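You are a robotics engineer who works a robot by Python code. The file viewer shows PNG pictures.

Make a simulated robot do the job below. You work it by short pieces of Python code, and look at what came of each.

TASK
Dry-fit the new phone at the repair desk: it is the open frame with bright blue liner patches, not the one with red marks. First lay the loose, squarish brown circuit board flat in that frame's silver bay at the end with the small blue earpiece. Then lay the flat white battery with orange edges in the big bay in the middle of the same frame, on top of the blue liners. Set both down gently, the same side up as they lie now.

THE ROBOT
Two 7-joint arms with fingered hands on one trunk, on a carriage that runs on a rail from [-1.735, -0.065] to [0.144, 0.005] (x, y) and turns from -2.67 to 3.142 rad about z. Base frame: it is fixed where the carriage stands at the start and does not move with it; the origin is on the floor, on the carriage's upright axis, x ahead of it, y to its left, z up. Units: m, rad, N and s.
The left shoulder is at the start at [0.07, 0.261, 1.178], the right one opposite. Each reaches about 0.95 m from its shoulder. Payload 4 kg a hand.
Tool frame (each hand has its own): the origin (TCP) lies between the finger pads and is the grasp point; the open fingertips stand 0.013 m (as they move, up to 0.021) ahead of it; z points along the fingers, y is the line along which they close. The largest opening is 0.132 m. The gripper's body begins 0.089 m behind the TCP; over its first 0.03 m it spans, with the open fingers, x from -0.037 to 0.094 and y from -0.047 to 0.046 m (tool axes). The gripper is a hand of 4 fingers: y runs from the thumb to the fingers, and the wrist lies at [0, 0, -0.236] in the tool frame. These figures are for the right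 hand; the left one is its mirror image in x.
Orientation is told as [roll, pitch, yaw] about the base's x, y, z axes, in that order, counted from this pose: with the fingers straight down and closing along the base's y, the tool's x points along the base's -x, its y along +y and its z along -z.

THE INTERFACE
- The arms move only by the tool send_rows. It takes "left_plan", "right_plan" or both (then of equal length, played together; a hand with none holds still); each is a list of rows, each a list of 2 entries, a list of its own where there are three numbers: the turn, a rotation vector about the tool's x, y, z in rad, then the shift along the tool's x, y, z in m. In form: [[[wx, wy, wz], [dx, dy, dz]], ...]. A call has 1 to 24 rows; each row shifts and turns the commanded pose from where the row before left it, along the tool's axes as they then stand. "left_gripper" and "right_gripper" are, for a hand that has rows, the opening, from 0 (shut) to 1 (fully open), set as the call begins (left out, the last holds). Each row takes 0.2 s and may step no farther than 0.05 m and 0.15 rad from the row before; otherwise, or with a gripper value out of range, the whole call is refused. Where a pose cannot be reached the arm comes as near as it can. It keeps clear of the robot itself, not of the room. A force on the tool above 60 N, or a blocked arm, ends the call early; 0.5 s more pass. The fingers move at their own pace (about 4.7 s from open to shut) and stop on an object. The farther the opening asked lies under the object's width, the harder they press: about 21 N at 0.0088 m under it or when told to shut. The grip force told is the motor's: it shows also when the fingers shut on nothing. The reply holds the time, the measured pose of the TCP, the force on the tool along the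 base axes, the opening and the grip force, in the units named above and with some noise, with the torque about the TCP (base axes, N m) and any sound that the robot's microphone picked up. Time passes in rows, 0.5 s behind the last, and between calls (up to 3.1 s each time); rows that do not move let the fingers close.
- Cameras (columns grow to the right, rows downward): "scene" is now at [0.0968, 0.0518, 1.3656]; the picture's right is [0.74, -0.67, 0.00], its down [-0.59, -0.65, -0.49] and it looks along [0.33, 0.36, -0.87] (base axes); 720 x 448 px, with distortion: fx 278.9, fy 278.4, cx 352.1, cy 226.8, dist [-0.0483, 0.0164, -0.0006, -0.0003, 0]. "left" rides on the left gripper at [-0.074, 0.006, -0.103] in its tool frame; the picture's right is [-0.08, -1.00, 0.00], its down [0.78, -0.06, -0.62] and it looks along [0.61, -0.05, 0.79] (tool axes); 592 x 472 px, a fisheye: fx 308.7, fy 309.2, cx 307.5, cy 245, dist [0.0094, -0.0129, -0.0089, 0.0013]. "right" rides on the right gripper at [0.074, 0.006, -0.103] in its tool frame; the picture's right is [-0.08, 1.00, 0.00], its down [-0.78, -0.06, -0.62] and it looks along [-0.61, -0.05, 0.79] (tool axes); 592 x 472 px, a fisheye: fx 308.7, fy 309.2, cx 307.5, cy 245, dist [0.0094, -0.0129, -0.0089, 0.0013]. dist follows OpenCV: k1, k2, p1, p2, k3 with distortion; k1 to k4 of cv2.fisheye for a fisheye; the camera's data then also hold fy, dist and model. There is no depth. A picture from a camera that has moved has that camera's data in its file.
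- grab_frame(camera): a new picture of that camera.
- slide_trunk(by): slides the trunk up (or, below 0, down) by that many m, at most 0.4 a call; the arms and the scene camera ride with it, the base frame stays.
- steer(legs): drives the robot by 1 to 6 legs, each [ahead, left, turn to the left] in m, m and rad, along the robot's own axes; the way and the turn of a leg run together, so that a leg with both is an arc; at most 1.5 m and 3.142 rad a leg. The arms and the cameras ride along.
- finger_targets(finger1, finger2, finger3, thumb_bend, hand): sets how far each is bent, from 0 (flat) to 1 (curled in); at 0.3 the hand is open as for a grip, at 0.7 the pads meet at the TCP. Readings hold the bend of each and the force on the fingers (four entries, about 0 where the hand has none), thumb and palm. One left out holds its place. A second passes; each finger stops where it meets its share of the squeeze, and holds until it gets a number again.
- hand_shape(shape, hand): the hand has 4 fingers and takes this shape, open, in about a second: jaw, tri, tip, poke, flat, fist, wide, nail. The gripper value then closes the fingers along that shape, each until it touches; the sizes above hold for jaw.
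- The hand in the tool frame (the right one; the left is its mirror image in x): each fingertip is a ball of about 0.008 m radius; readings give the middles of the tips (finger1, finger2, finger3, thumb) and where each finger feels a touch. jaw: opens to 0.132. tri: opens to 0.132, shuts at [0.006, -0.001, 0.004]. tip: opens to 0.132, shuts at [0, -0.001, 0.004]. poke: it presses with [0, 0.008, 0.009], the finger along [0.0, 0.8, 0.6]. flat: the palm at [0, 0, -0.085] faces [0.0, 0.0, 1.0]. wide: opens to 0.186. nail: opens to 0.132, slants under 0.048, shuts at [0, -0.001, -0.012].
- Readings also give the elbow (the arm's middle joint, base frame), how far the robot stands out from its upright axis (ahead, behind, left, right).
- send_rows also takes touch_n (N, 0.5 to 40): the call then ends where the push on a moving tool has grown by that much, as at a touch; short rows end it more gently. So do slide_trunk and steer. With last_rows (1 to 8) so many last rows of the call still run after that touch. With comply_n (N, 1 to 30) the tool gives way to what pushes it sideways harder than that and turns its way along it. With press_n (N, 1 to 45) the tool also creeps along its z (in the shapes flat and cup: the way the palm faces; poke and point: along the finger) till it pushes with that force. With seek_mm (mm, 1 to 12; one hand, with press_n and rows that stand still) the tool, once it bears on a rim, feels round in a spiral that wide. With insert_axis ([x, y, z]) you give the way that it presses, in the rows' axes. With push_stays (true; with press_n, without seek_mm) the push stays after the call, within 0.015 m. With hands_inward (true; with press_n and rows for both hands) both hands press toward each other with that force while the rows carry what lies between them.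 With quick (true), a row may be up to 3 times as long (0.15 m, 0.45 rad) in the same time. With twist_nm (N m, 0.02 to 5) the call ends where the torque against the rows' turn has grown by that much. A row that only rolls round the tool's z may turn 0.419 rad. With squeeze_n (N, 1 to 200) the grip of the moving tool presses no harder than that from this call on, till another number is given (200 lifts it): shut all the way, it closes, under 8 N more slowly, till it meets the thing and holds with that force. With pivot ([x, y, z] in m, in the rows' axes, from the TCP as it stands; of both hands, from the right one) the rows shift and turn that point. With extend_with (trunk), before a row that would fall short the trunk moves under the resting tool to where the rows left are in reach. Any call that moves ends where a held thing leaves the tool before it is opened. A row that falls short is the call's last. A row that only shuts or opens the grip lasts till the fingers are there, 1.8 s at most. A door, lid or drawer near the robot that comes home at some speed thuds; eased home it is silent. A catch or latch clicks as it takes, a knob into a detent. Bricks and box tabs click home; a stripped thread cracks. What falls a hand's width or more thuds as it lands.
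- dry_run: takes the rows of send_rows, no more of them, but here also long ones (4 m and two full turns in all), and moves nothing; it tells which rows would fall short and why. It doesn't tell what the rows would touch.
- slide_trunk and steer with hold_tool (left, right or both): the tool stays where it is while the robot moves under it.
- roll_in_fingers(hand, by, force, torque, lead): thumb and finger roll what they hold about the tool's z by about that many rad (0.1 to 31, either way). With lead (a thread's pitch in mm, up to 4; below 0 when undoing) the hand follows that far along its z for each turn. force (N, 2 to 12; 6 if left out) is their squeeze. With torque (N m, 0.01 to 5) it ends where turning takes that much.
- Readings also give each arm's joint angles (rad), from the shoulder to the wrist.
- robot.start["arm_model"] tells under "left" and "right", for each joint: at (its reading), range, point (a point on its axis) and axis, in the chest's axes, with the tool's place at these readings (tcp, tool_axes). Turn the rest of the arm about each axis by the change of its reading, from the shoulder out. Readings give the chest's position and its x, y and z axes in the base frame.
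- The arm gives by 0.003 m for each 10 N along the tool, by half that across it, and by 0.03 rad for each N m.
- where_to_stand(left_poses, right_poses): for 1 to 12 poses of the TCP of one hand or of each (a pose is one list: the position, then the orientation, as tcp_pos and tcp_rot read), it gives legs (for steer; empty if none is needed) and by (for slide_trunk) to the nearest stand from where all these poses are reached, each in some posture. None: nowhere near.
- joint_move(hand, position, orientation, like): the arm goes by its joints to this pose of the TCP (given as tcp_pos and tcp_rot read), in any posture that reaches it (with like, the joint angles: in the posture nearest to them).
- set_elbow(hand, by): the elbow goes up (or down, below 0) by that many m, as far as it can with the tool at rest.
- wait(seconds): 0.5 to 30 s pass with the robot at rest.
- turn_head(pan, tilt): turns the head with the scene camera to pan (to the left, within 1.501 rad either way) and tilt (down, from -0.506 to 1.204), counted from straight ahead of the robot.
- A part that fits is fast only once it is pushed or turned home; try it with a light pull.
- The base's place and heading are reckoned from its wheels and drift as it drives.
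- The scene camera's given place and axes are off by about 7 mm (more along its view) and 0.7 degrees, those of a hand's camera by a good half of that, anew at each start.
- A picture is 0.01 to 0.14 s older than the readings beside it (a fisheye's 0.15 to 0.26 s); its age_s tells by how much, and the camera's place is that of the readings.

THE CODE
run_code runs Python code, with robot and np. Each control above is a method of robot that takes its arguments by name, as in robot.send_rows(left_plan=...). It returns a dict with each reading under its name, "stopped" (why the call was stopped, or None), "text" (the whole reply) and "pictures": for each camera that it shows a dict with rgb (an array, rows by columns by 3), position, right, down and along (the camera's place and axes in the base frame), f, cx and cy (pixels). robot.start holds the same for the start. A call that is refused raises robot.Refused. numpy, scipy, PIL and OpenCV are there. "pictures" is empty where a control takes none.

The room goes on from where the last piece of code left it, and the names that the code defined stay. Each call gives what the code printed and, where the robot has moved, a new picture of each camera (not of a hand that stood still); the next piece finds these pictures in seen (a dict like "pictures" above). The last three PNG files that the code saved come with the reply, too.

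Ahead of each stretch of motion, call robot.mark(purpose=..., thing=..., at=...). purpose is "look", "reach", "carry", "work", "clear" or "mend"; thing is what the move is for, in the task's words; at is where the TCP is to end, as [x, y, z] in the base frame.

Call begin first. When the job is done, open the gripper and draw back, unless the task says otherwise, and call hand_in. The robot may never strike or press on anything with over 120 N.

Request:
begin()

```text
The code runs in /workdir/runs/start0.
t: 0.0
left_tcp_pos: [0.4289, 0.5398, 1.0213]
left_tcp_rot: [0.002, 0.0, 0.001]
left_wrist_force: [0.0, -0.9, 0.7]
left_ft_torque: [-0.01, -0.01, 0.03]
left_gripper_width: 0.1319
left_grip_force: 0.2
left_shape: jaw
left_bend: [0.3, 0.3, 0.3, 0.3]
left_finger forces: [0.0, 0.1, 0.0, 0.0, 0.1, 0.0]
left_fingertips: [[-0.0224, 0.0746, 0.0053], [-0.0003, 0.0746, 0.0046], [0.0238, 0.074, 0.0059], [-0.0008, -0.0752, 0.0039]]
left_joint angles: [0.749, 1.471, -0.454, 1.703, -1.606, 1.874, -1.386]
left_elbow: [0.1271, 0.6302, 1.1619]
right_tcp_pos: [0.5586, 0.0056, 1.0911]
right_tcp_rot: [-0.001, 0.001, -0.001]
right_wrist_force: [0.7, -0.4, 0.5]
right_ft_torque: [0.05, 0.01, 0.0]
right_gripper_width: 0.1317
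right_grip_force: 0.0
right_shape: jaw
right_bend: [0.3, 0.3, 0.3, 0.3]
right_finger forces: [0.1, 0.0, 0.1, 0.1, 0.0, 0.0]
right_fingertips: [[0.0228, 0.0741, 0.0048], [0.0001, 0.0744, 0.005], [-0.0229, 0.0737, 0.0045], [0.0001, -0.0753, 0.0037]]
right_joint angles: [1.585, 0.157, -1.166, 1.648, 1.62, -1.974, -0.066]
right_elbow: [0.4417, -0.2939, 1.1963]
trunk travel left (down, up): [-0.655, 0.285]
robot x, y, heading: [0.0015, 0.0014, -0.005]
stands out: [0.598, 1.949, 0.693, 0.359]
chest position: [0.0007, -0.0006, 1.1787]
chest axes: [[1.0, 0.0, 0.0], [0.0, 1.0, 0.0], [0.0, 0.0, 1.0]]
head pan, tilt: [0.836, 1.059]
at 0 s; pictures: scene, right, left
```

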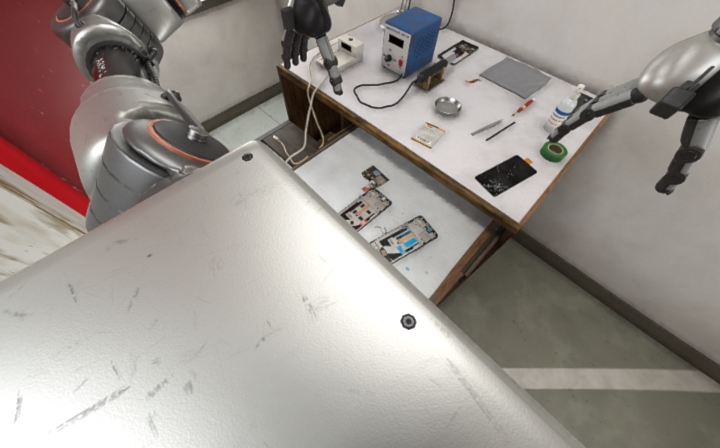

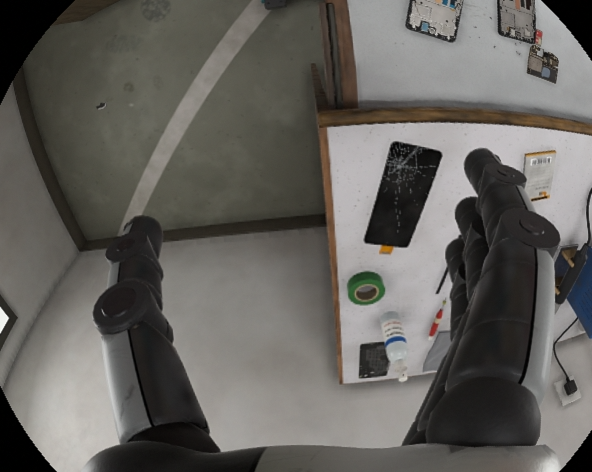

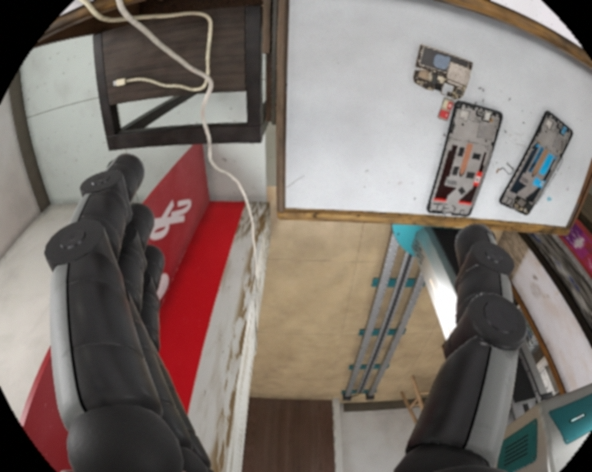

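```python
import cv2, json
from PIL import Image
S=robot.start
print(S.keys())
for k,p in S['pictures'].items():
    print(k,{a:(b if a!='rgb' else b.shape) for a,b in p.items()})
print(S['arm_model'])
def crop(p,box,scale,name):
    rgb=p['rgb'] if isinstance(p,dict) else p
    x0,y0,x1,y1=box
    im=np.asarray(rgb)[y0:y1,x0:x1]
    im=cv2.resize(im,None,fx=scale,fy=scale,interpolation=cv2.INTER_CUBIC)
    Image.fromarray(im).save(name)
P0=S['pictures']
crop(P0['scene'],(300,80,580,300),4,'a.png')
crop(P0['left'],(390,20,592,240),5,'b.png')
crop(P0['right'],(380,0,592,220),5,'c.png')
```

```text
dict_keys(['stopped', 'text', 't', 'left_tcp_pos', 'left_tcp_rot', 'left_wrist_force', 'left_ft_torque', 'left_gripper_width', 'left_grip_force', 'left_shape', 'left_bend', 'left_finger forces', 'left_fingertips', 'left_joint angles', 'left_elbow', 'right_tcp_pos', 'right_tcp_rot', 'right_wrist_force', 'right_ft_torque', 'right_gripper_width', 'right_grip_force', 'right_shape', 'right_bend', 'right_finger forces', 'right_fingertips', 'right_joint angles', 'right_elbow', 'trunk travel left (down, up)', 'robot x, y, heading', 'stands out', 'chest position', 'chest axes', 'head pan, tilt', 'pictures', 'arm_model'])
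scene {'position': array([0.0968, 0.0518, 1.3656]), 'right': array([ 0.7414, -0.6711,  0.    ]), 'down': array([-0.5852, -0.6466, -0.4893]), 'along': array([ 0.3284,  0.3628, -0.8721]), 'f': 278.9, 'cx': 352.1, 'cy': 226.8, 'fy': 278.4, 'dist': array([-0.0483,  0.0164, -0.0006, -0.0003,  0.    ]), 'model': 'radial', 'age_s': 0.039, 'rgb': (448, 720, 3)}
right {'position': array([0.4835, 0.0114, 1.1941]), 'right': array([ 0.0772,  0.9971, -0.0028]), 'down': array([ 0.7841, -0.0589,  0.6177]), 'along': array([ 0.6157, -0.05  , -0.7864]), 'f': 308.7, 'cx': 307.5, 'cy': 245.0, 'fy': 309.2, 'dist': array([ 0.0094, -0.0129, -0.0089,  0.0013]), 'model': 'fisheye', 'age_s': 0.185, 'rgb': (472, 592, 3)}
left {'position': array([0.5037, 0.5467, 1.1239]), 'right': array([ 7.71e-02, -9.97e-01, -6.00e-04]), 'down': array([-0.7852, -0.0611,  0.6162]), 'along': array([-0.6143, -0.0471, -0.7876]), 'f': 308.7, 'cx': 307.5, 'cy': 245.0, 'fy': 309.2, 'dist': array([ 0.0094, -0.0129, -0.0089,  0.0013]), 'model': 'fisheye', 'age_s': 0.221, 'rgb': (472, 592, 3)}
{'left': {'at': [0.74805, 1.47131, -0.45379, 1.70431, -1.60588, 1.87413, -1.38579], 'range': [[-1.15192, 2.96706], [-0.40143, 2.56563], [-2.56563, 2.56563], [0.03491, 2.51327], [-2.86234, 2.86234], [-2.00713, 2.00713], [-3.00197, 3.00197]], 'point': [[0.07, 0.1879, 0.0], [0.07, 0.261, 0.0], [0.0776, 0.3722, -0.0081], [0.1251, 0.6304, -0.018], [0.2304, 0.6425, 0.0125], [0.4293, 0.5395, 0.0796], [0.4293, 0.5395, 0.0246]], 'axis': [[0.0, -1.0, 0.0], [0.733, 0.0, 0.6802], [-0.0676, -0.9951, 0.0728], [0.2869, -0.0893, -0.9538], [-0.9381, 0.1756, -0.2986], [0.184, 0.9829, 0.0], [0.0001, 0.0, 1.0]], 'slides': [False, False, False, False, False, False, False], 'tcp': [0.4292, 0.5395, -0.1567], 'tool_axes': [[-1.0, -0.0001, 0.0001], [-0.0001,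 1.0, 0.0], [-0.0001, 0.0, -1.0]]}, 'right': {'at': [1.58546, 0.15621, -1.16658, 1.64777, 1.61949, -1.97467, -0.06702], 'range': [[-1.15192, 2.96706], [-0.40143, 2.56563], [-2.56563, 2.56563], [0.03491, 2.51327], [-2.86234, 2.86234], [-2.00713, 2.00713], [-3.00197, 3.00197]], 'point': [[0.07, -0.1879, 0.0], [0.07, -0.261, 0.0], [0.1804, -0.2784, 0.0016], [0.4423, -0.2906, 0.0178], [0.4799, -0.1962, 0.0607], [0.5582, 0.0056, 0.149], [0.5582, 0.0056, 0.094]], 'axis': [[0.0, -1.0, 0.0], [0.0146, 0.0, -0.9999], [0.9877, -0.1556, 0.0144], [-0.0746, -0.3885, 0.9184], [0.0609, 0.9175, 0.3931], [0.9978, -0.0662, -0.0001], [0.0, 0.0001, -1.0]], 'slides': [False, False, False, False, False, False, False], 'tcp': [0.5582, 0.0056, -0.0873], 'tool_axes': [[-1.0, -0.0007, 0.0], [-0.0007, 1.0, 0.0001], [0.0, 0.0001, -1.0]]}}
at 0 s; pictures: a.png, b.png, c.png
```

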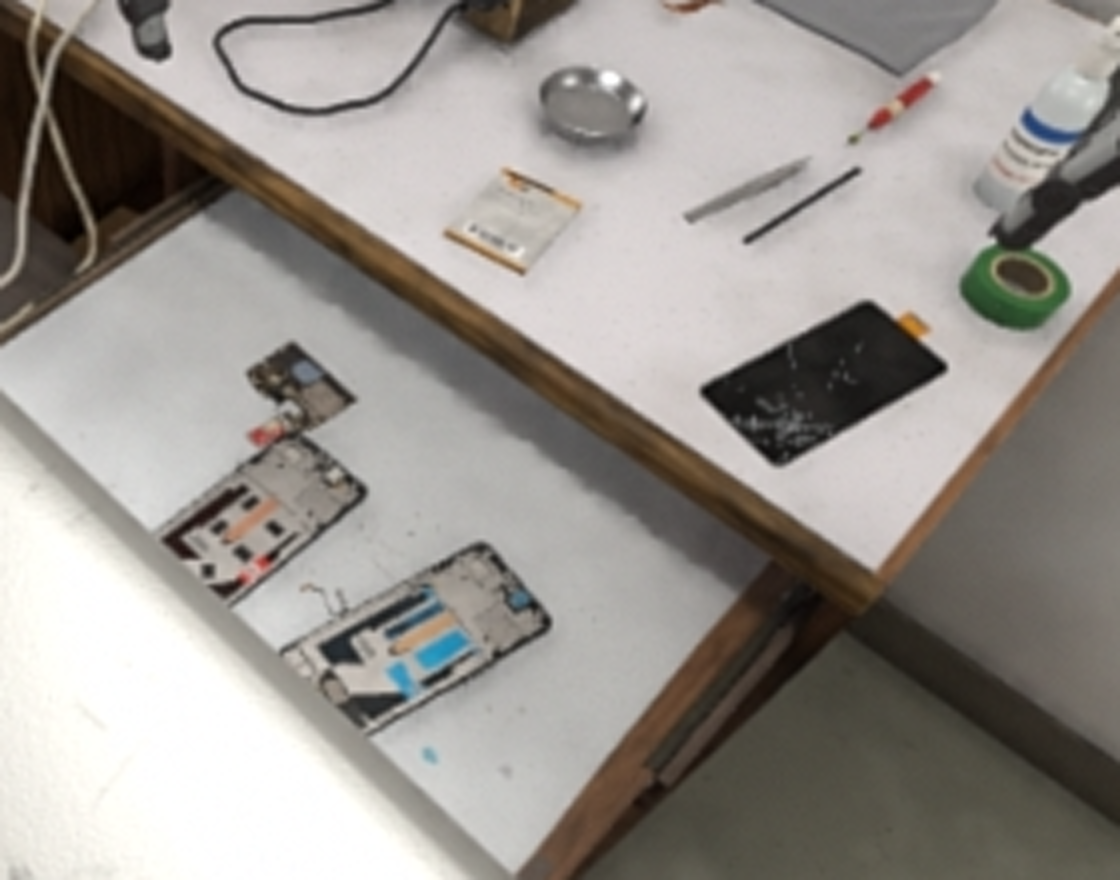

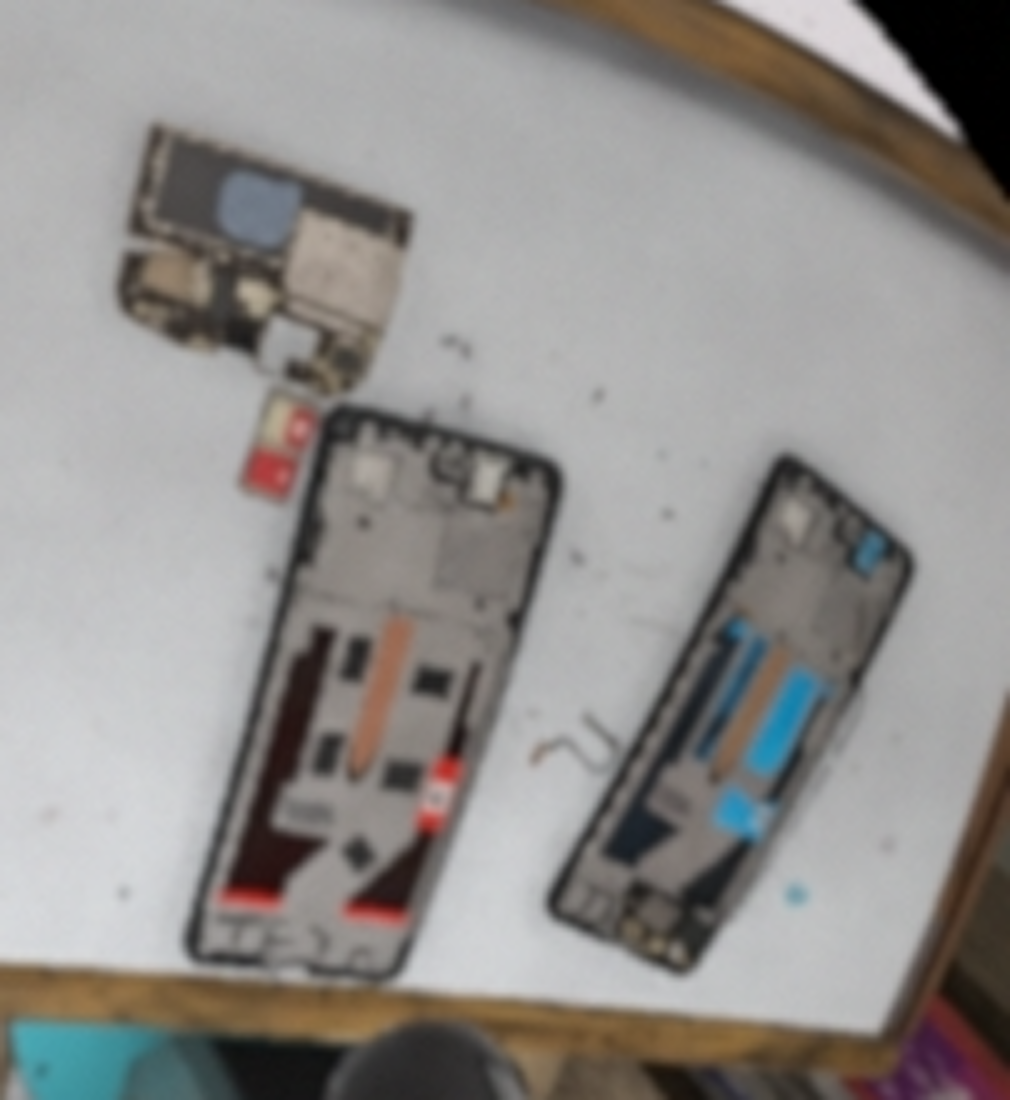

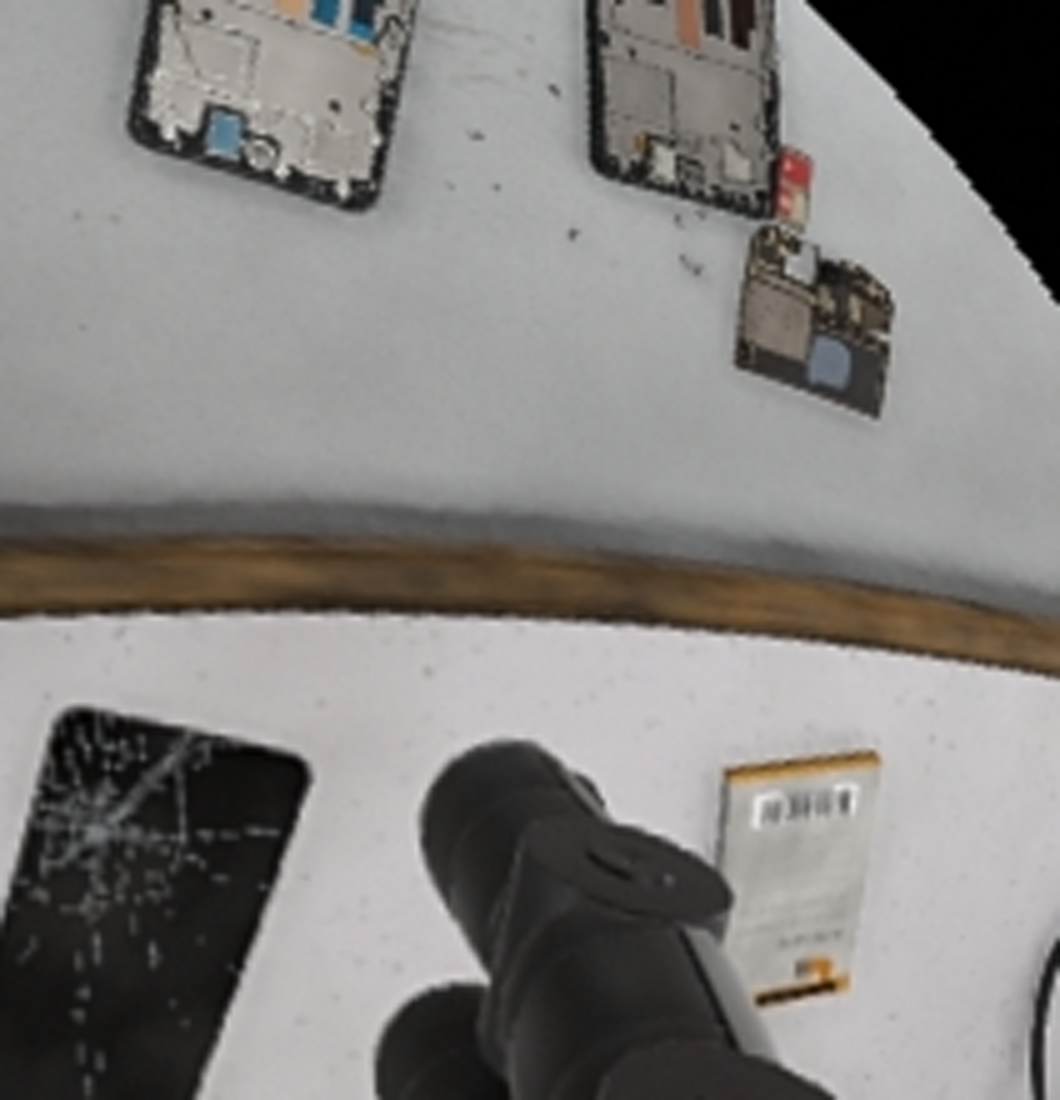

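```python
from scipy.spatial.transform import Rotation as Rot
np.set_printoptions(precision=4,suppress=True,linewidth=160)
def camR(p):
    R=np.stack([p['right'],p['down'],p['along']],1)
    u,s,vt=np.linalg.svd(R); return u@vt
def Kof(p): return np.array([[p['f'],0,p['cx']],[0,p['fy'],p['cy']],[0,0,1.]])
def ray(p,uv):
    uv=np.asarray(uv,float).reshape(-1,1,2)
    if p['model']=='fisheye':
        n=cv2.fisheye.undistortPoints(uv,Kof(p),np.asarray(p['dist'],float)).reshape(-1,2)
    else:
        n=cv2.undistortPointsIter(uv,Kof(p),np.asarray(p['dist'],float),None,None,(3,50,1e-9)).reshape(-1,2)
    d=np.c_[n,np.ones(len(n))]@camR(p).T
    return d/np.linalg.norm(d,axis=1,keepdims=True)
def proj(p,X):
    X=np.asarray(X,float).reshape(-1,3)
    c=(X-p['position'])@camR(p)
    k=p['dist']
    if p['model']=='fisheye':
        r=np.hypot(c[:,0],c[:,1])+1e-12; th=np.arctan2(r,c[:,2])
        td=th*(1+k[0]*th**2+k[1]*th**4+k[2]*th**6+k[3]*th**8)
        x=td*c[:,0]/r;y=td*c[:,1]/r
    else:
        a=c[:,0]/c[:,2];b=c[:,1]/c[:,2];r2=a*a+b*b
        g=1+k[0]*r2+k[1]*r2**2+k[4]*r2**3
        x=a*g+2*k[2]*a*b+k[3]*(r2+2*a*a);y=b*g+k[2]*(r2+2*b*b)+2*k[3]*a*b
    return np.c_[p['f']*x+p['cx'],p['fy']*y+p['cy']]
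def onz(p,uv,z):
    d=ray(p,uv);t=(z-p['position'][2])/d[:,2]
    return p['position']+d*t[:,None]
def tri(obs):
    A=np.zeros((3,3));b=np.zeros(3)
    for p,uv in obs:
        d=ray(p,uv)[0];M=np.eye(3)-np.outer(d,d);A+=M;b+=M@p['position']
    X=np.linalg.solve(A,b)
    e=[np.linalg.norm(np.cross(X-p['position'],ray(p,uv)[0])) for p,uv in obs]
    return X,np.array(e)
def ortho(p,z,x0,x1,y0,y1,res=0.0004):
    # picture: up=+x, left=+y
    xs=np.arange(x1,x0,-res);ys=np.arange(y1,y0,-res)
    XX,YY=np.meshgrid(xs,ys,indexing='ij')
    uv=proj(p,np.c_[XX.ravel(),YY.ravel(),np.full(XX.size,z)]).astype(np.float32)
    return cv2.remap(np.asarray(p['rgb']),uv[:,0].reshape(XX.shape),uv[:,1].reshape(XX.shape),cv2.INTER_CUBIC)
def grid(im,x0,x1,y0,y1,res,step=0.02):
    im=im.copy();ov=im.copy()
    for x in np.arange(np.ceil(x0/step)*step,x1,step):
        r=int(round((x1-x)/res));cv2.line(ov,(0,r),(im.shape[1],r),(255,255,0),1)
    for y in np.arange(np.ceil(y0/step)*step,y1,step):
        c=int(round((y1-y)/res));cv2.line(ov,(c,0),(c,im.shape[0]),(255,255,0),1)
    im=cv2.addWeighted(im,0.7,ov,0.3,0)
    for x in np.arange(np.ceil(x0/step)*step,x1,step):
        r=int(round((x1-x)/res));cv2.putText(im,'%.2f'%x,(0,r-2),0,0.4,(255,0,0),1)
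    for y in np.arange(np.ceil(y0/step)*step,y1,step):
        c=int(round((y1-y)/res));cv2.putText(im,'%.2f'%y,(c+1,12),0,0.4,(0,0,255),1)
    return im
def avg(cam,n=8):
    ps=[robot.grab_frame(camera=cam)['pictures'][cam] for i in range(n)]
    p=dict(ps[-1]);p['rgb']=np.clip(np.mean([q['rgb'].astype(float) for q in ps],0)+.5,0,255).astype(np.uint8)
    for k in('position','right','down','along'):p[k]=np.mean([q[k] for q in ps],0)
    return p
sc=lambda u,v:(300+(u+.5)/4-.5,80+(v+.5)/4-.5)
lf=lambda u,v:(390+(u+.5)/5-.5,20+(v+.5)/5-.5)
rt=lambda u,v:(380+(u+.5)/5-.5,0+(v+.5)/5-.5)
s,l,r=P0['scene'],P0['left'],P0['right']
for nm,o in {'ear':[(s,sc(518,600)),(l,lf(869,550)),(r,rt(226,133))],
 'blob':[(s,sc(306,373)),(l,lf(259,208)),(r,rt(829,362))],
 'bc1':[(s,sc(294,341)),(l,lf(153,123)),(r,rt(880,418))],
 'bc2':[(s,sc(357,399)),(l,lf(414,210)),(r,rt(735,364))],
 'sim':[(s,sc(262,436)),(l,lf(268,474)),(r,rt(794,168))],
 'bat1':[(s,sc(445,233)),(r,rt(880,751))],
 'bat2':[(s,sc(525,272)),(r,rt(724,770))],
 'bat3':[(s,sc(505,169)),(r,rt(848,990))],
 'corner':[(s,sc(879,571)),(r,(327,127))],
 }.items():
    print(nm,*tri(o), tri(o[-2:]))
```

```text
ear [0.4644 0.1672 0.7648] [0.0054 0.0066 0.0015] (array([0.4669, 0.1665, 0.7686]), array([0.0035, 0.0035]))
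blob [0.4992 0.391  0.7576] [0.0056 0.0053 0.0037] (array([0.5014, 0.3911, 0.7631]), array([0.0026, 0.0026]))
bc1 [0.5142 0.4198 0.7562] [0.0054 0.0047 0.0042] (array([0.5159, 0.4202, 0.7618]), array([0.0025, 0.0025]))
bc2 [0.5093 0.3498 0.7573] [0.0055 0.0062 0.0029] (array([0.5114, 0.3495, 0.7621]), array([0.0034, 0.0034]))
sim [0.4349 0.372  0.7569] [0.003  0.0026 0.003 ] (array([0.4361, 0.3728, 0.7601]), array([0.0018, 0.0018]))
bat1 [0.6115 0.3803 0.8249] [0.0046 0.0046] (array([0.6115, 0.3803, 0.8249]), array([0.0046, 0.0046]))
bat2 [0.6261 0.3203 0.8204] [0.0027 0.0027] (array([0.6261, 0.3203, 0.8204]), array([0.0027, 0.0027]))
bat3 [0.698  0.398  0.8221] [0.0062 0.0062] (array([0.698 , 0.398 , 0.8221]), array([0.0062, 0.0062]))
corner [0.5942 0.0275 0.8209] [0.0017 0.0017] (array([0.5942, 0.0275, 0.8209]), array([0.0017, 0.0017]))
at 0 s; pictures: none, as the robot has not moved
```

```python
A0={c:avg(c,8) for c in('scene','left','right')}
box=(0.26,0.58,0.08,0.48)
for c,n in zip(('scene','left','right'),'abc'):
    Image.fromarray(grid(ortho(A0[c],0.76,*box,res=0.0004),*box,0.0004)).save(n+'.png')
```

```text
at 0 s; pictures: a.png, b.png, c.png
```

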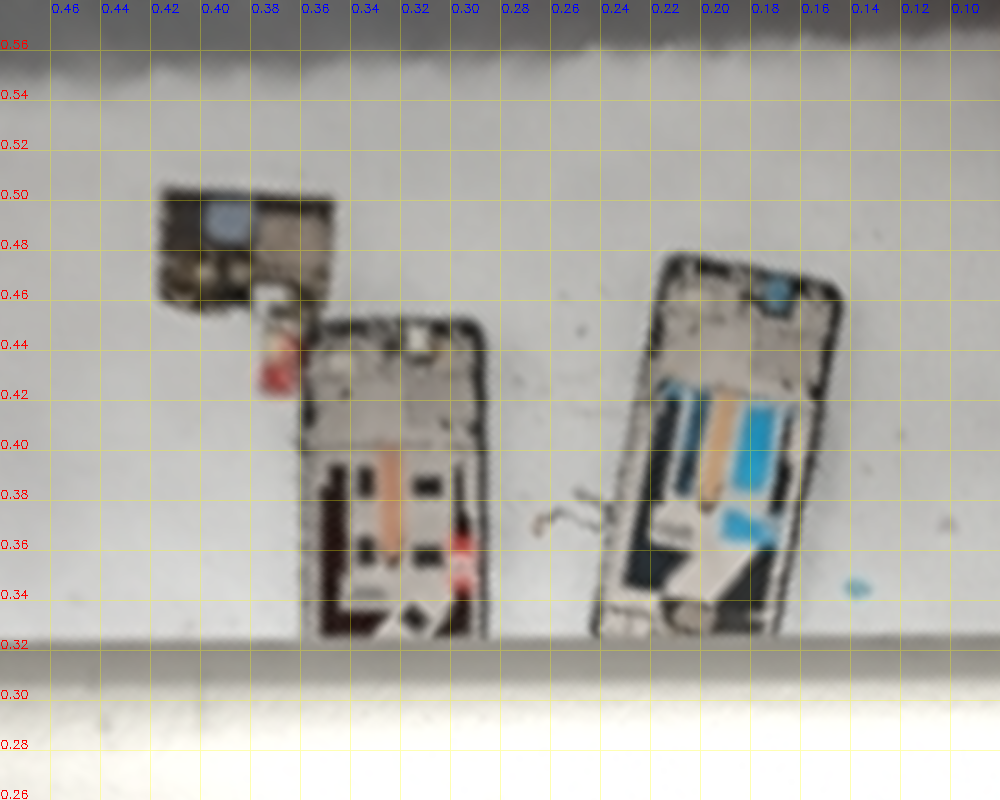

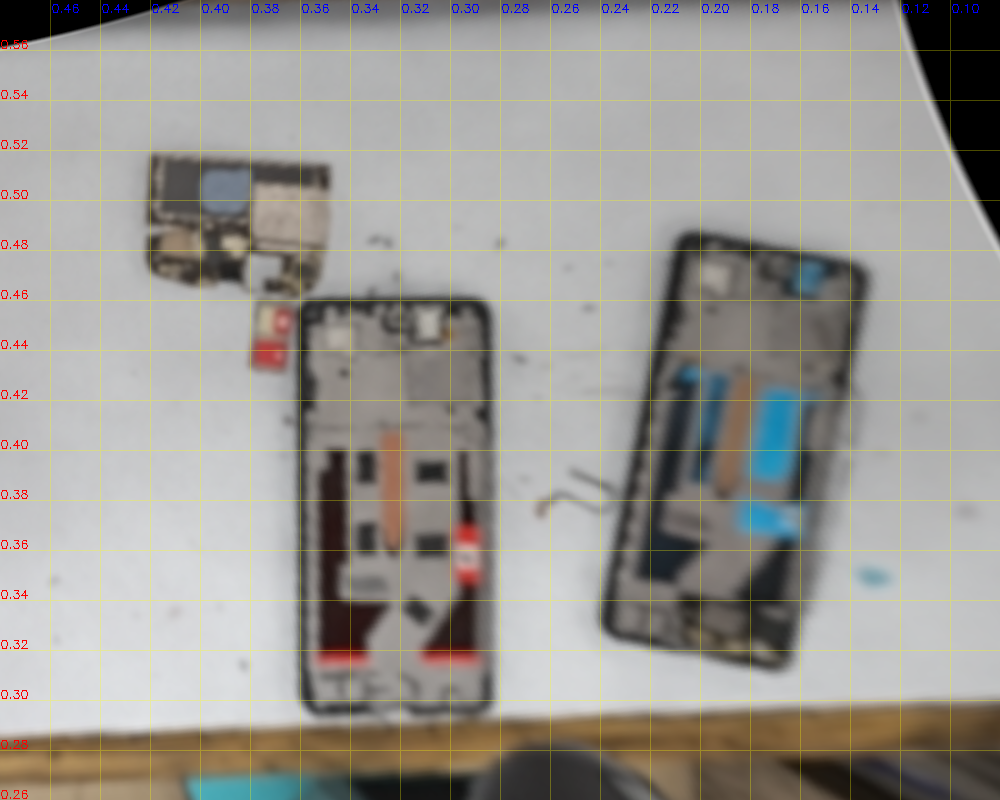

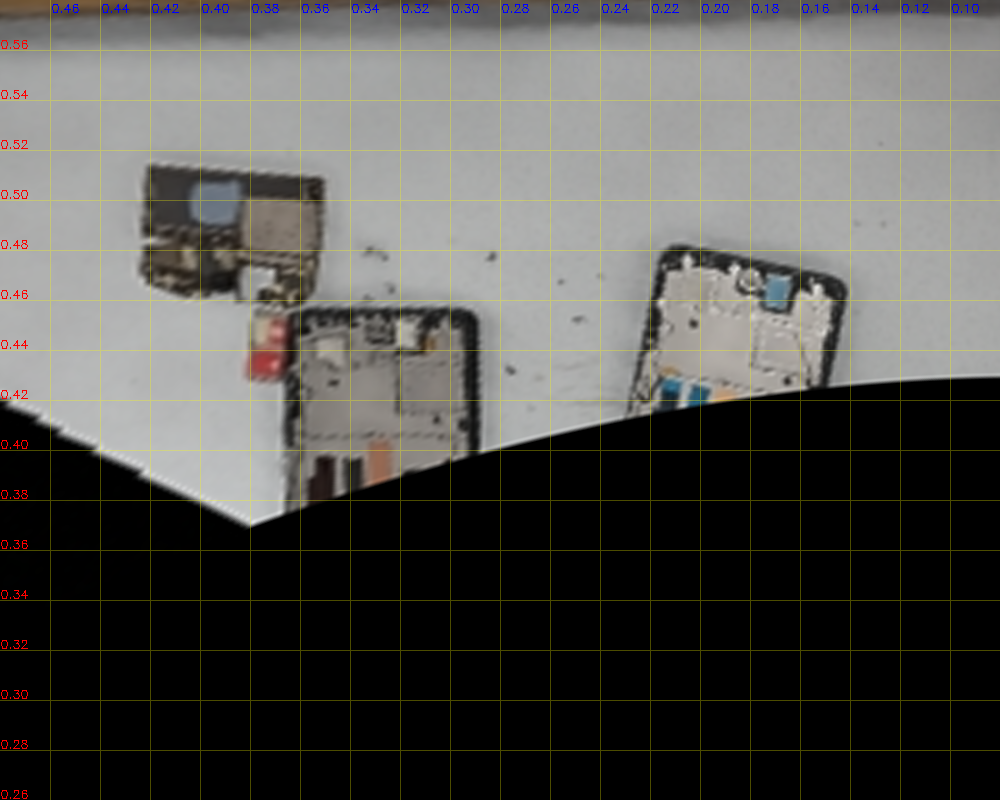

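```python
crop(A0['right'],(398,0,570,90),7,'a.png')
box=(0.56,0.80,0.22,0.50)
Image.fromarray(np.hstack([grid(ortho(A0[c],0.823,*box,res=0.0004),*box,0.0004) for c in('scene','right')])).save('b.png')
crop(A0['scene'],(0,0,720,448),2,'c.png')
```

```text
at 0 s; pictures: a.png, b.png, c.png
```

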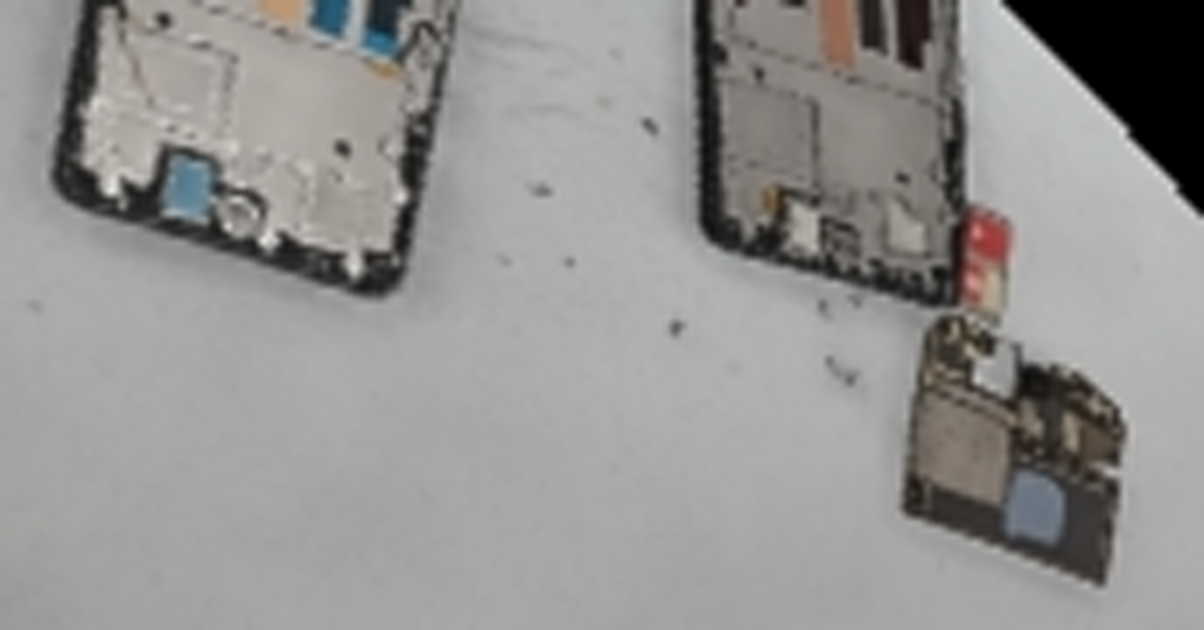

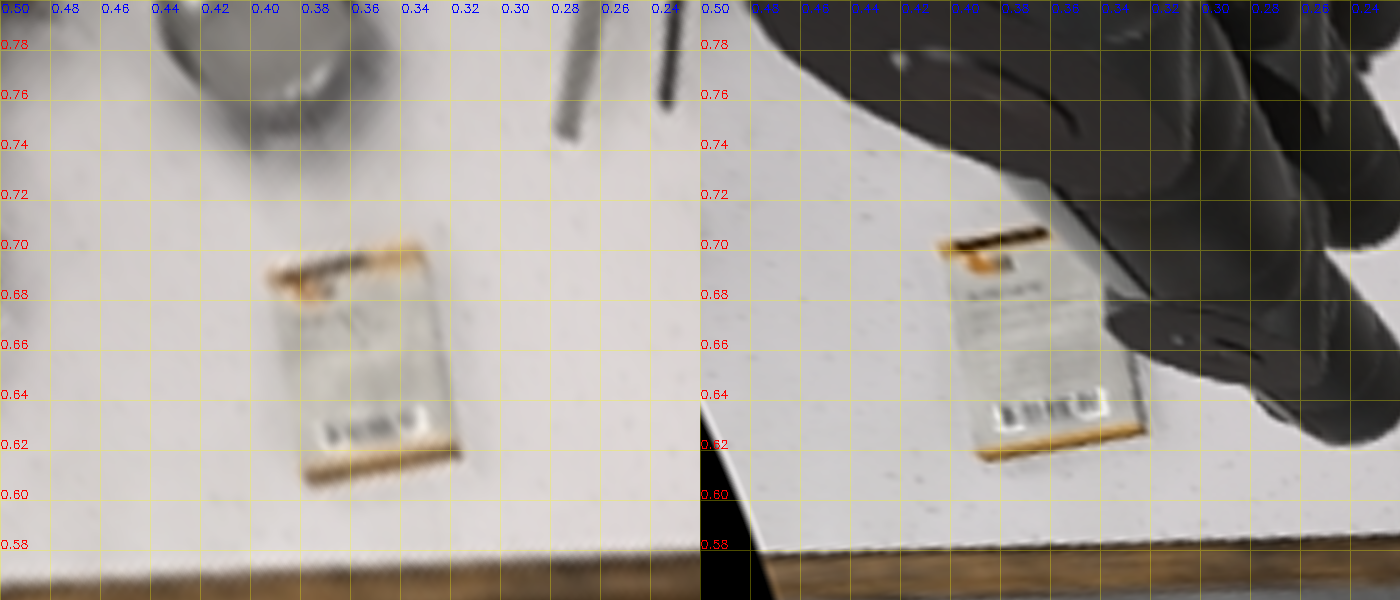

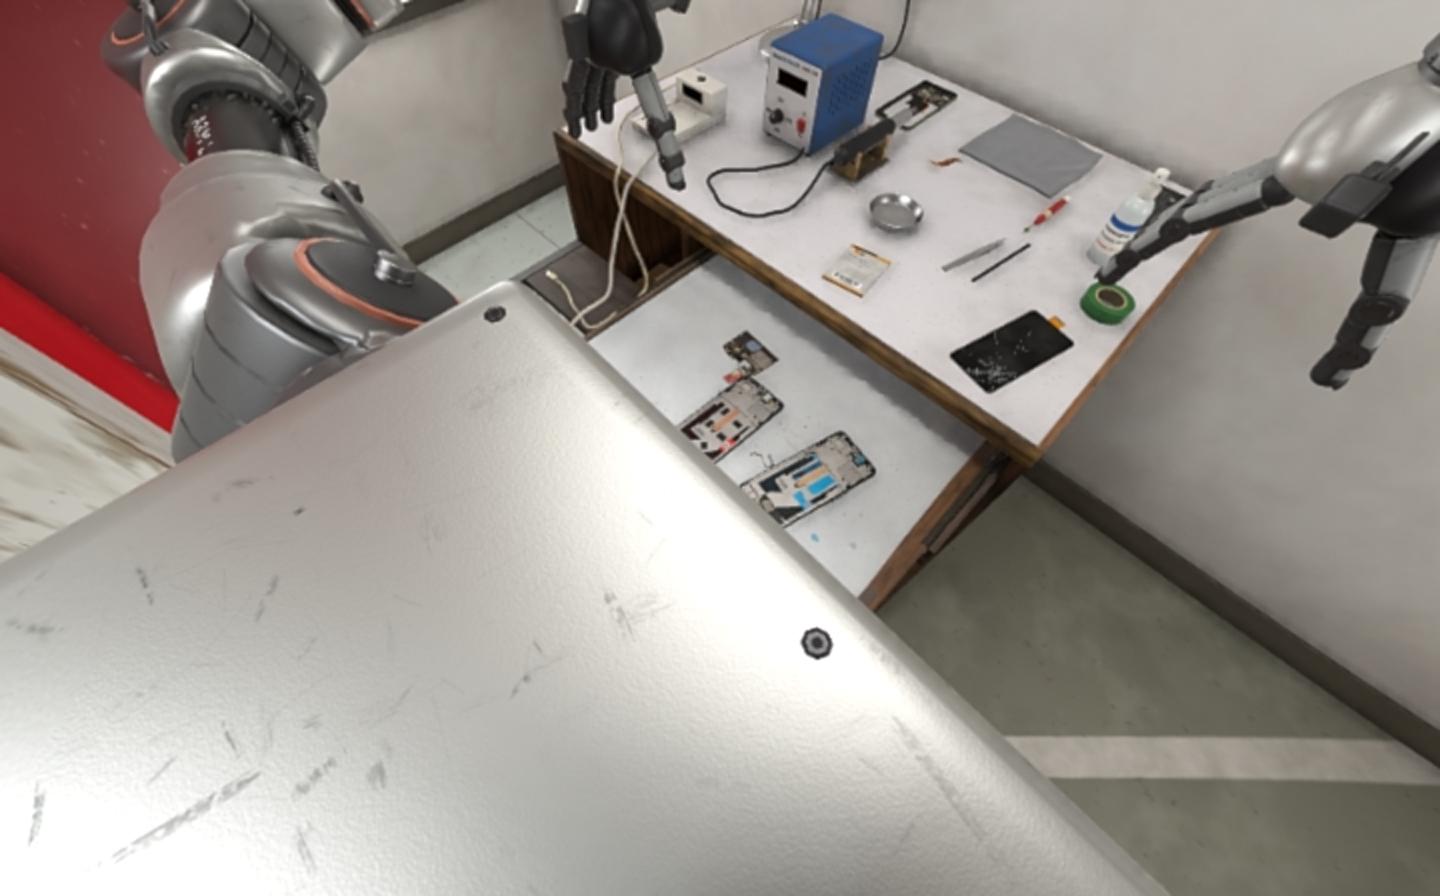

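```python
R0=np.diag([-1.,1,-1])
def Rof(rpy): return Rot.from_euler('xyz',rpy).as_matrix()@R0
def rpyof(R): return Rot.from_matrix(R@R0.T).as_euler('xyz')
def state(n=6,cam='left'):
    rs=[robot.grab_frame(camera=cam) for i in range(n)]
    return rs
g=robot.grab_frame(camera='left'); print(g.keys()); print(g['text'])
def rows_from(poses,p0,Ra):
    rows=[];p=np.array(p0,float);R=Ra
    for q,Q in poses:
        rows.append([Rot.from_matrix(R.T@Q).as_rotvec().tolist(),(R.T@(q-p)).tolist()]);p=q;R=Q
    return rows
def path(p0,Ra,p1,Rb,n,ctrl=None,ease=True):
    p0=np.array(p0,float);p1=np.array(p1,float)
    w=Rot.from_matrix(Rb@Ra.T).as_rotvec()
    pts=[p0]+[np.array(c,float) for c in (ctrl or [])]+[p1]
    out=[]
    for i in range(1,n+1):
        t=i/n
        s_=(0.6*(3*t*t-2*t**3)+0.4*t) if ease else t
        q=pts
        while len(q)>1:q=[(1-s_)*a+s_*b for a,b in zip(q[:-1],q[1:])]
        out.append((q[0],Rot.from_rotvec(w*s_).as_matrix()@Ra))
    return out
pL=np.array(S['left_tcp_pos']);RL=Rof(S['left_tcp_rot'])
def dr(wps):
    poses=[(np.array(p),Rof([0,0,np.radians(y)])) for p,y in wps]
    print(robot.dry_run(left_plan=rows_from(poses,pL,RL))['text'])
dr([((0.48,0.39,0.86),88),((0.49,0.385,0.765),88),((0.49,0.385,0.82),88),((0.452,0.18,0.82),80),((0.452,0.18,0.77),80),((0.452,0.18,0.9),80),((0.66,0.36,0.9),10),((0.66,0.36,0.825),10),((0.66,0.36,0.9),10),((0.385,0.195,0.85),-10),((0.385,0.195,0.77),-10)])
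dr([((0.48,0.39,0.86),88),((0.49,0.385,0.765),88),((0.49,0.385,0.82),88),((0.452,0.28,0.82),0),((0.452,0.18,0.82),-100),((0.452,0.18,0.77),-100)])
```

```text
dict_keys(['stopped', 'text', 'taken', 'pictures'])
taken
every row is in reach
left fingertips at the last pose, as now bent (base frame): [[0.421, 0.263, 0.766], [0.398, 0.267, 0.766], [0.375, 0.271, 0.766], [0.372, 0.119, 0.767]]
every row is in reach
left fingertips at the last pose, as now bent (base frame): [[0.521, 0.144, 0.766], [0.525, 0.166, 0.766], [0.529, 0.189, 0.766], [0.377, 0.192, 0.767]]
at 0 s; pictures: scene
```

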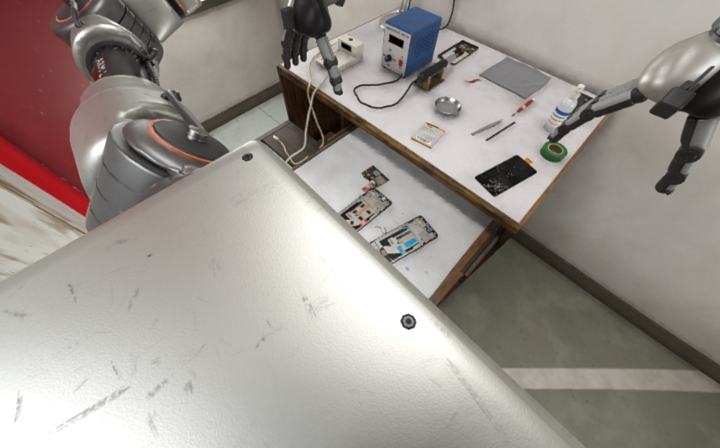

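```python
LOG=[]
def show(r,h='left'):
    LOG.append(r)
    print('stopped:',r['stopped'],'t',r['t'])
    for k,v in r.items():
        if k.startswith(h) or k in('sound','chest position'):print(' ',k,v)
    ex=[k for k in r if k not in S and not k.startswith(h)]
    for k in ex:print(' ',k,r[k])
cmdp=np.array([0.4292,0.5395,1.0215]);cmdR=Rof([0,0,0])
def go(p1,R1,n,ctrl=None,ease=True,tail=0,**kw):
    global cmdp,cmdR
    if np.isscalar(R1):R1=Rof([0,0,np.radians(R1)])
    rows=rows_from(path(cmdp,cmdR,p1,R1,n,ctrl,ease),cmdp,cmdR)+[[[0,0,0],[0,0,0]]]*tail
    r=robot.send_rows(left_plan=rows,**kw)
    if r['stopped'] is None and 'press_n' not in kw: cmdp=np.array(p1,float);cmdR=R1
    else: cmdp=np.array(r['left_tcp_pos']);cmdR=R1
    show(r);return r
robot.mark(purpose='reach',thing='brown circuit board',at=[0.48,0.385,0.87])
r=robot.hand_shape(shape='nail',hand='left');print(r['text'])
r=go([0.48,0.385,0.87],86,14,ctrl=[[0.46,0.40,0.98]],left_gripper=0.47)
L1=avg('left')
box=(0.26,0.58,0.08,0.48)
Image.fromarray(grid(ortho(L1,0.76,*box,res=0.0004),*box,0.0004)).save('a.png')
```

```text
t: 0.9
left_tcp_pos: [0.4289, 0.5398, 1.0213]
left_tcp_rot: [0.002, 0.0, 0.001]
left_wrist_force: [-0.1, 0.5, -0.6]
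left_ft_torque: [0.0, 0.01, -0.01]
left_gripper_width: 0.132
left_grip_force: 0.1
left_shape: nail
left_bend: [0.04, 0.3, 0.04, 0.25]
left_finger forces: [0.0, 0.0, 0.0, 0.0, 0.1, 0.0]
left_fingertips: [[-0.0233, 0.0998, -0.0099], [-0.0003, 0.0746, 0.0046], [0.0224, 0.1, -0.0099], [0.0003, -0.076, 0.0027]]
left_joint angles: [0.749, 1.471, -0.454, 1.703, -1.606, 1.874, -1.386]
left_elbow: [0.1271, 0.6302, 1.1619]
right_tcp_pos: [0.5586, 0.0055, 1.0911]
right_tcp_rot: [-0.001, 0.001, -0.001]
right_wrist_force: [0.8, -0.5, 0.3]
right_ft_torque: [0.03, 0.04, 0.01]
right_gripper_width: 0.1317
right_grip_force: 0.1
right_shape: jaw
right_bend: [0.3, 0.3, 0.3, 0.3]
right_finger forces: [0.0, 0.0, 0.0, 0.0, 0.0, 0.0]
right_fingertips: [[0.0228, 0.0741, 0.0048], [0.0001, 0.0744, 0.005], [-0.0229, 0.0737, 0.0045], [0.0001, -0.0753, 0.0037]]
right_joint angles: [1.585, 0.157, -1.166, 1.648, 1.62, -1.974, -0.066]
right_elbow: [0.4417, -0.2939, 1.1963]
trunk travel left (down, up): [-0.655, 0.285]
robot x, y, heading: [0.0015, 0.0014, -0.005]
stands out: [0.598, 1.949, 0.693, 0.359]
chest position: [0.0007, -0.0006, 1.1787]
chest axes: [[1.0, 0.0, 0.0], [0.0, 1.0, 0.0], [0.0, 0.0, 1.0]]
head pan, tilt: [0.836, 1.059]
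stopped: None t 4.2
  left_tcp_pos [0.4786, 0.385, 0.8695]
  left_tcp_rot [0.0, -0.001, 1.501]
  left_wrist_force [0.1, -0.2, 0.0]
  left_ft_torque [-0.04, -0.05, -0.03]
  left_gripper_width 0.0617
  left_grip_force 0.1
  left_shape nail
  left_bend [0.03, 0.52, 0.03, 0.42]
  left_finger forces [0.1, 0.1, 0.1, 0.1, 0.1, 0.0]
  left_fingertips [[-0.0233, 0.0998, -0.0099], [-0.0003, 0.0388, -0.0015], [0.0224, 0.1, -0.0099], [-0.0002, -0.0412, -0.0034]]
  left_joint angles [0.756, 1.094, -0.71, 1.813, -1.881, 1.749, 0.468]
  left_elbow [0.2193, 0.5818, 1.0581]
  left joints allow a turn about the tool's z of [3.491, -2.618]
  chest position [0.0007, -0.0006, 1.179]
at 4 s; pictures: scene, left, a.png
```

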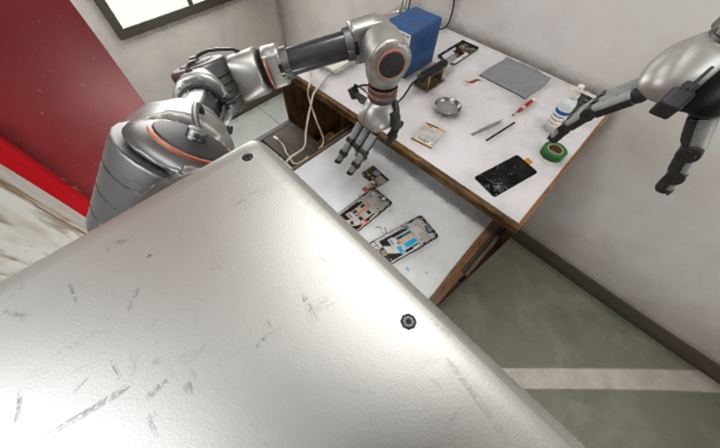

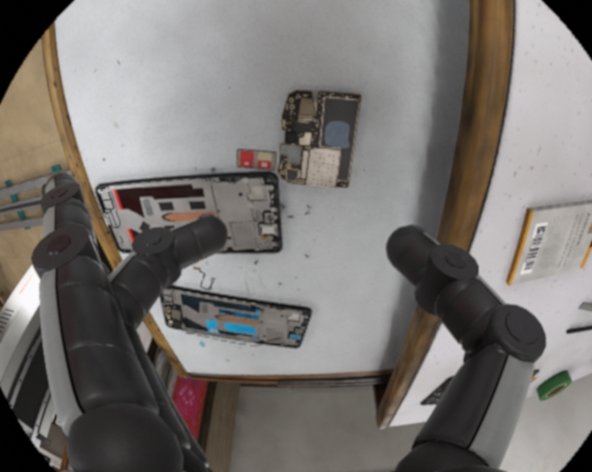

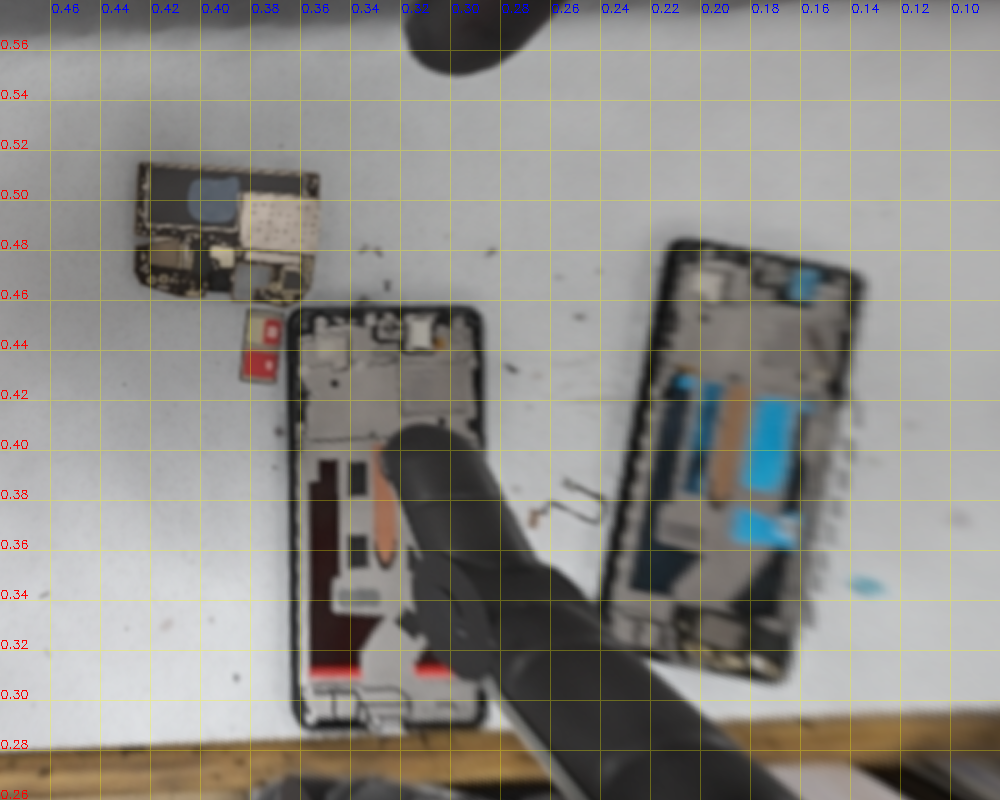

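```python
def sharp(im,s=1.2,a=1.2):
    im=np.asarray(im).astype(np.float32)
    return np.clip(im+a*(im-cv2.GaussianBlur(im,(0,0),s)),0,255).astype(np.uint8)
def deconv(im,s=1.0,n=15):
    o=np.asarray(im).astype(np.float32)+1;e=o.copy()
    for i in range(n):
        e*=cv2.GaussianBlur(o/cv2.GaussianBlur(e,(0,0),s),(0,0),s)
    return np.clip(e-1,0,255).astype(np.uint8)
L1=avg('left',20)
def D(p,s=1.0,n=20):
    q=dict(p);q['rgb']=deconv(p['rgb'],s,n);return q
L1d=D(L1)
crop(L1d,(225,80,375,200),8,'a.png')
crop(L1d,(150,160,325,360),6,'b.png')
crop(L1d,(490,180,592,300),8,'c.png')
```

```text
at 4 s; pictures: a.png, b.png, c.png
```

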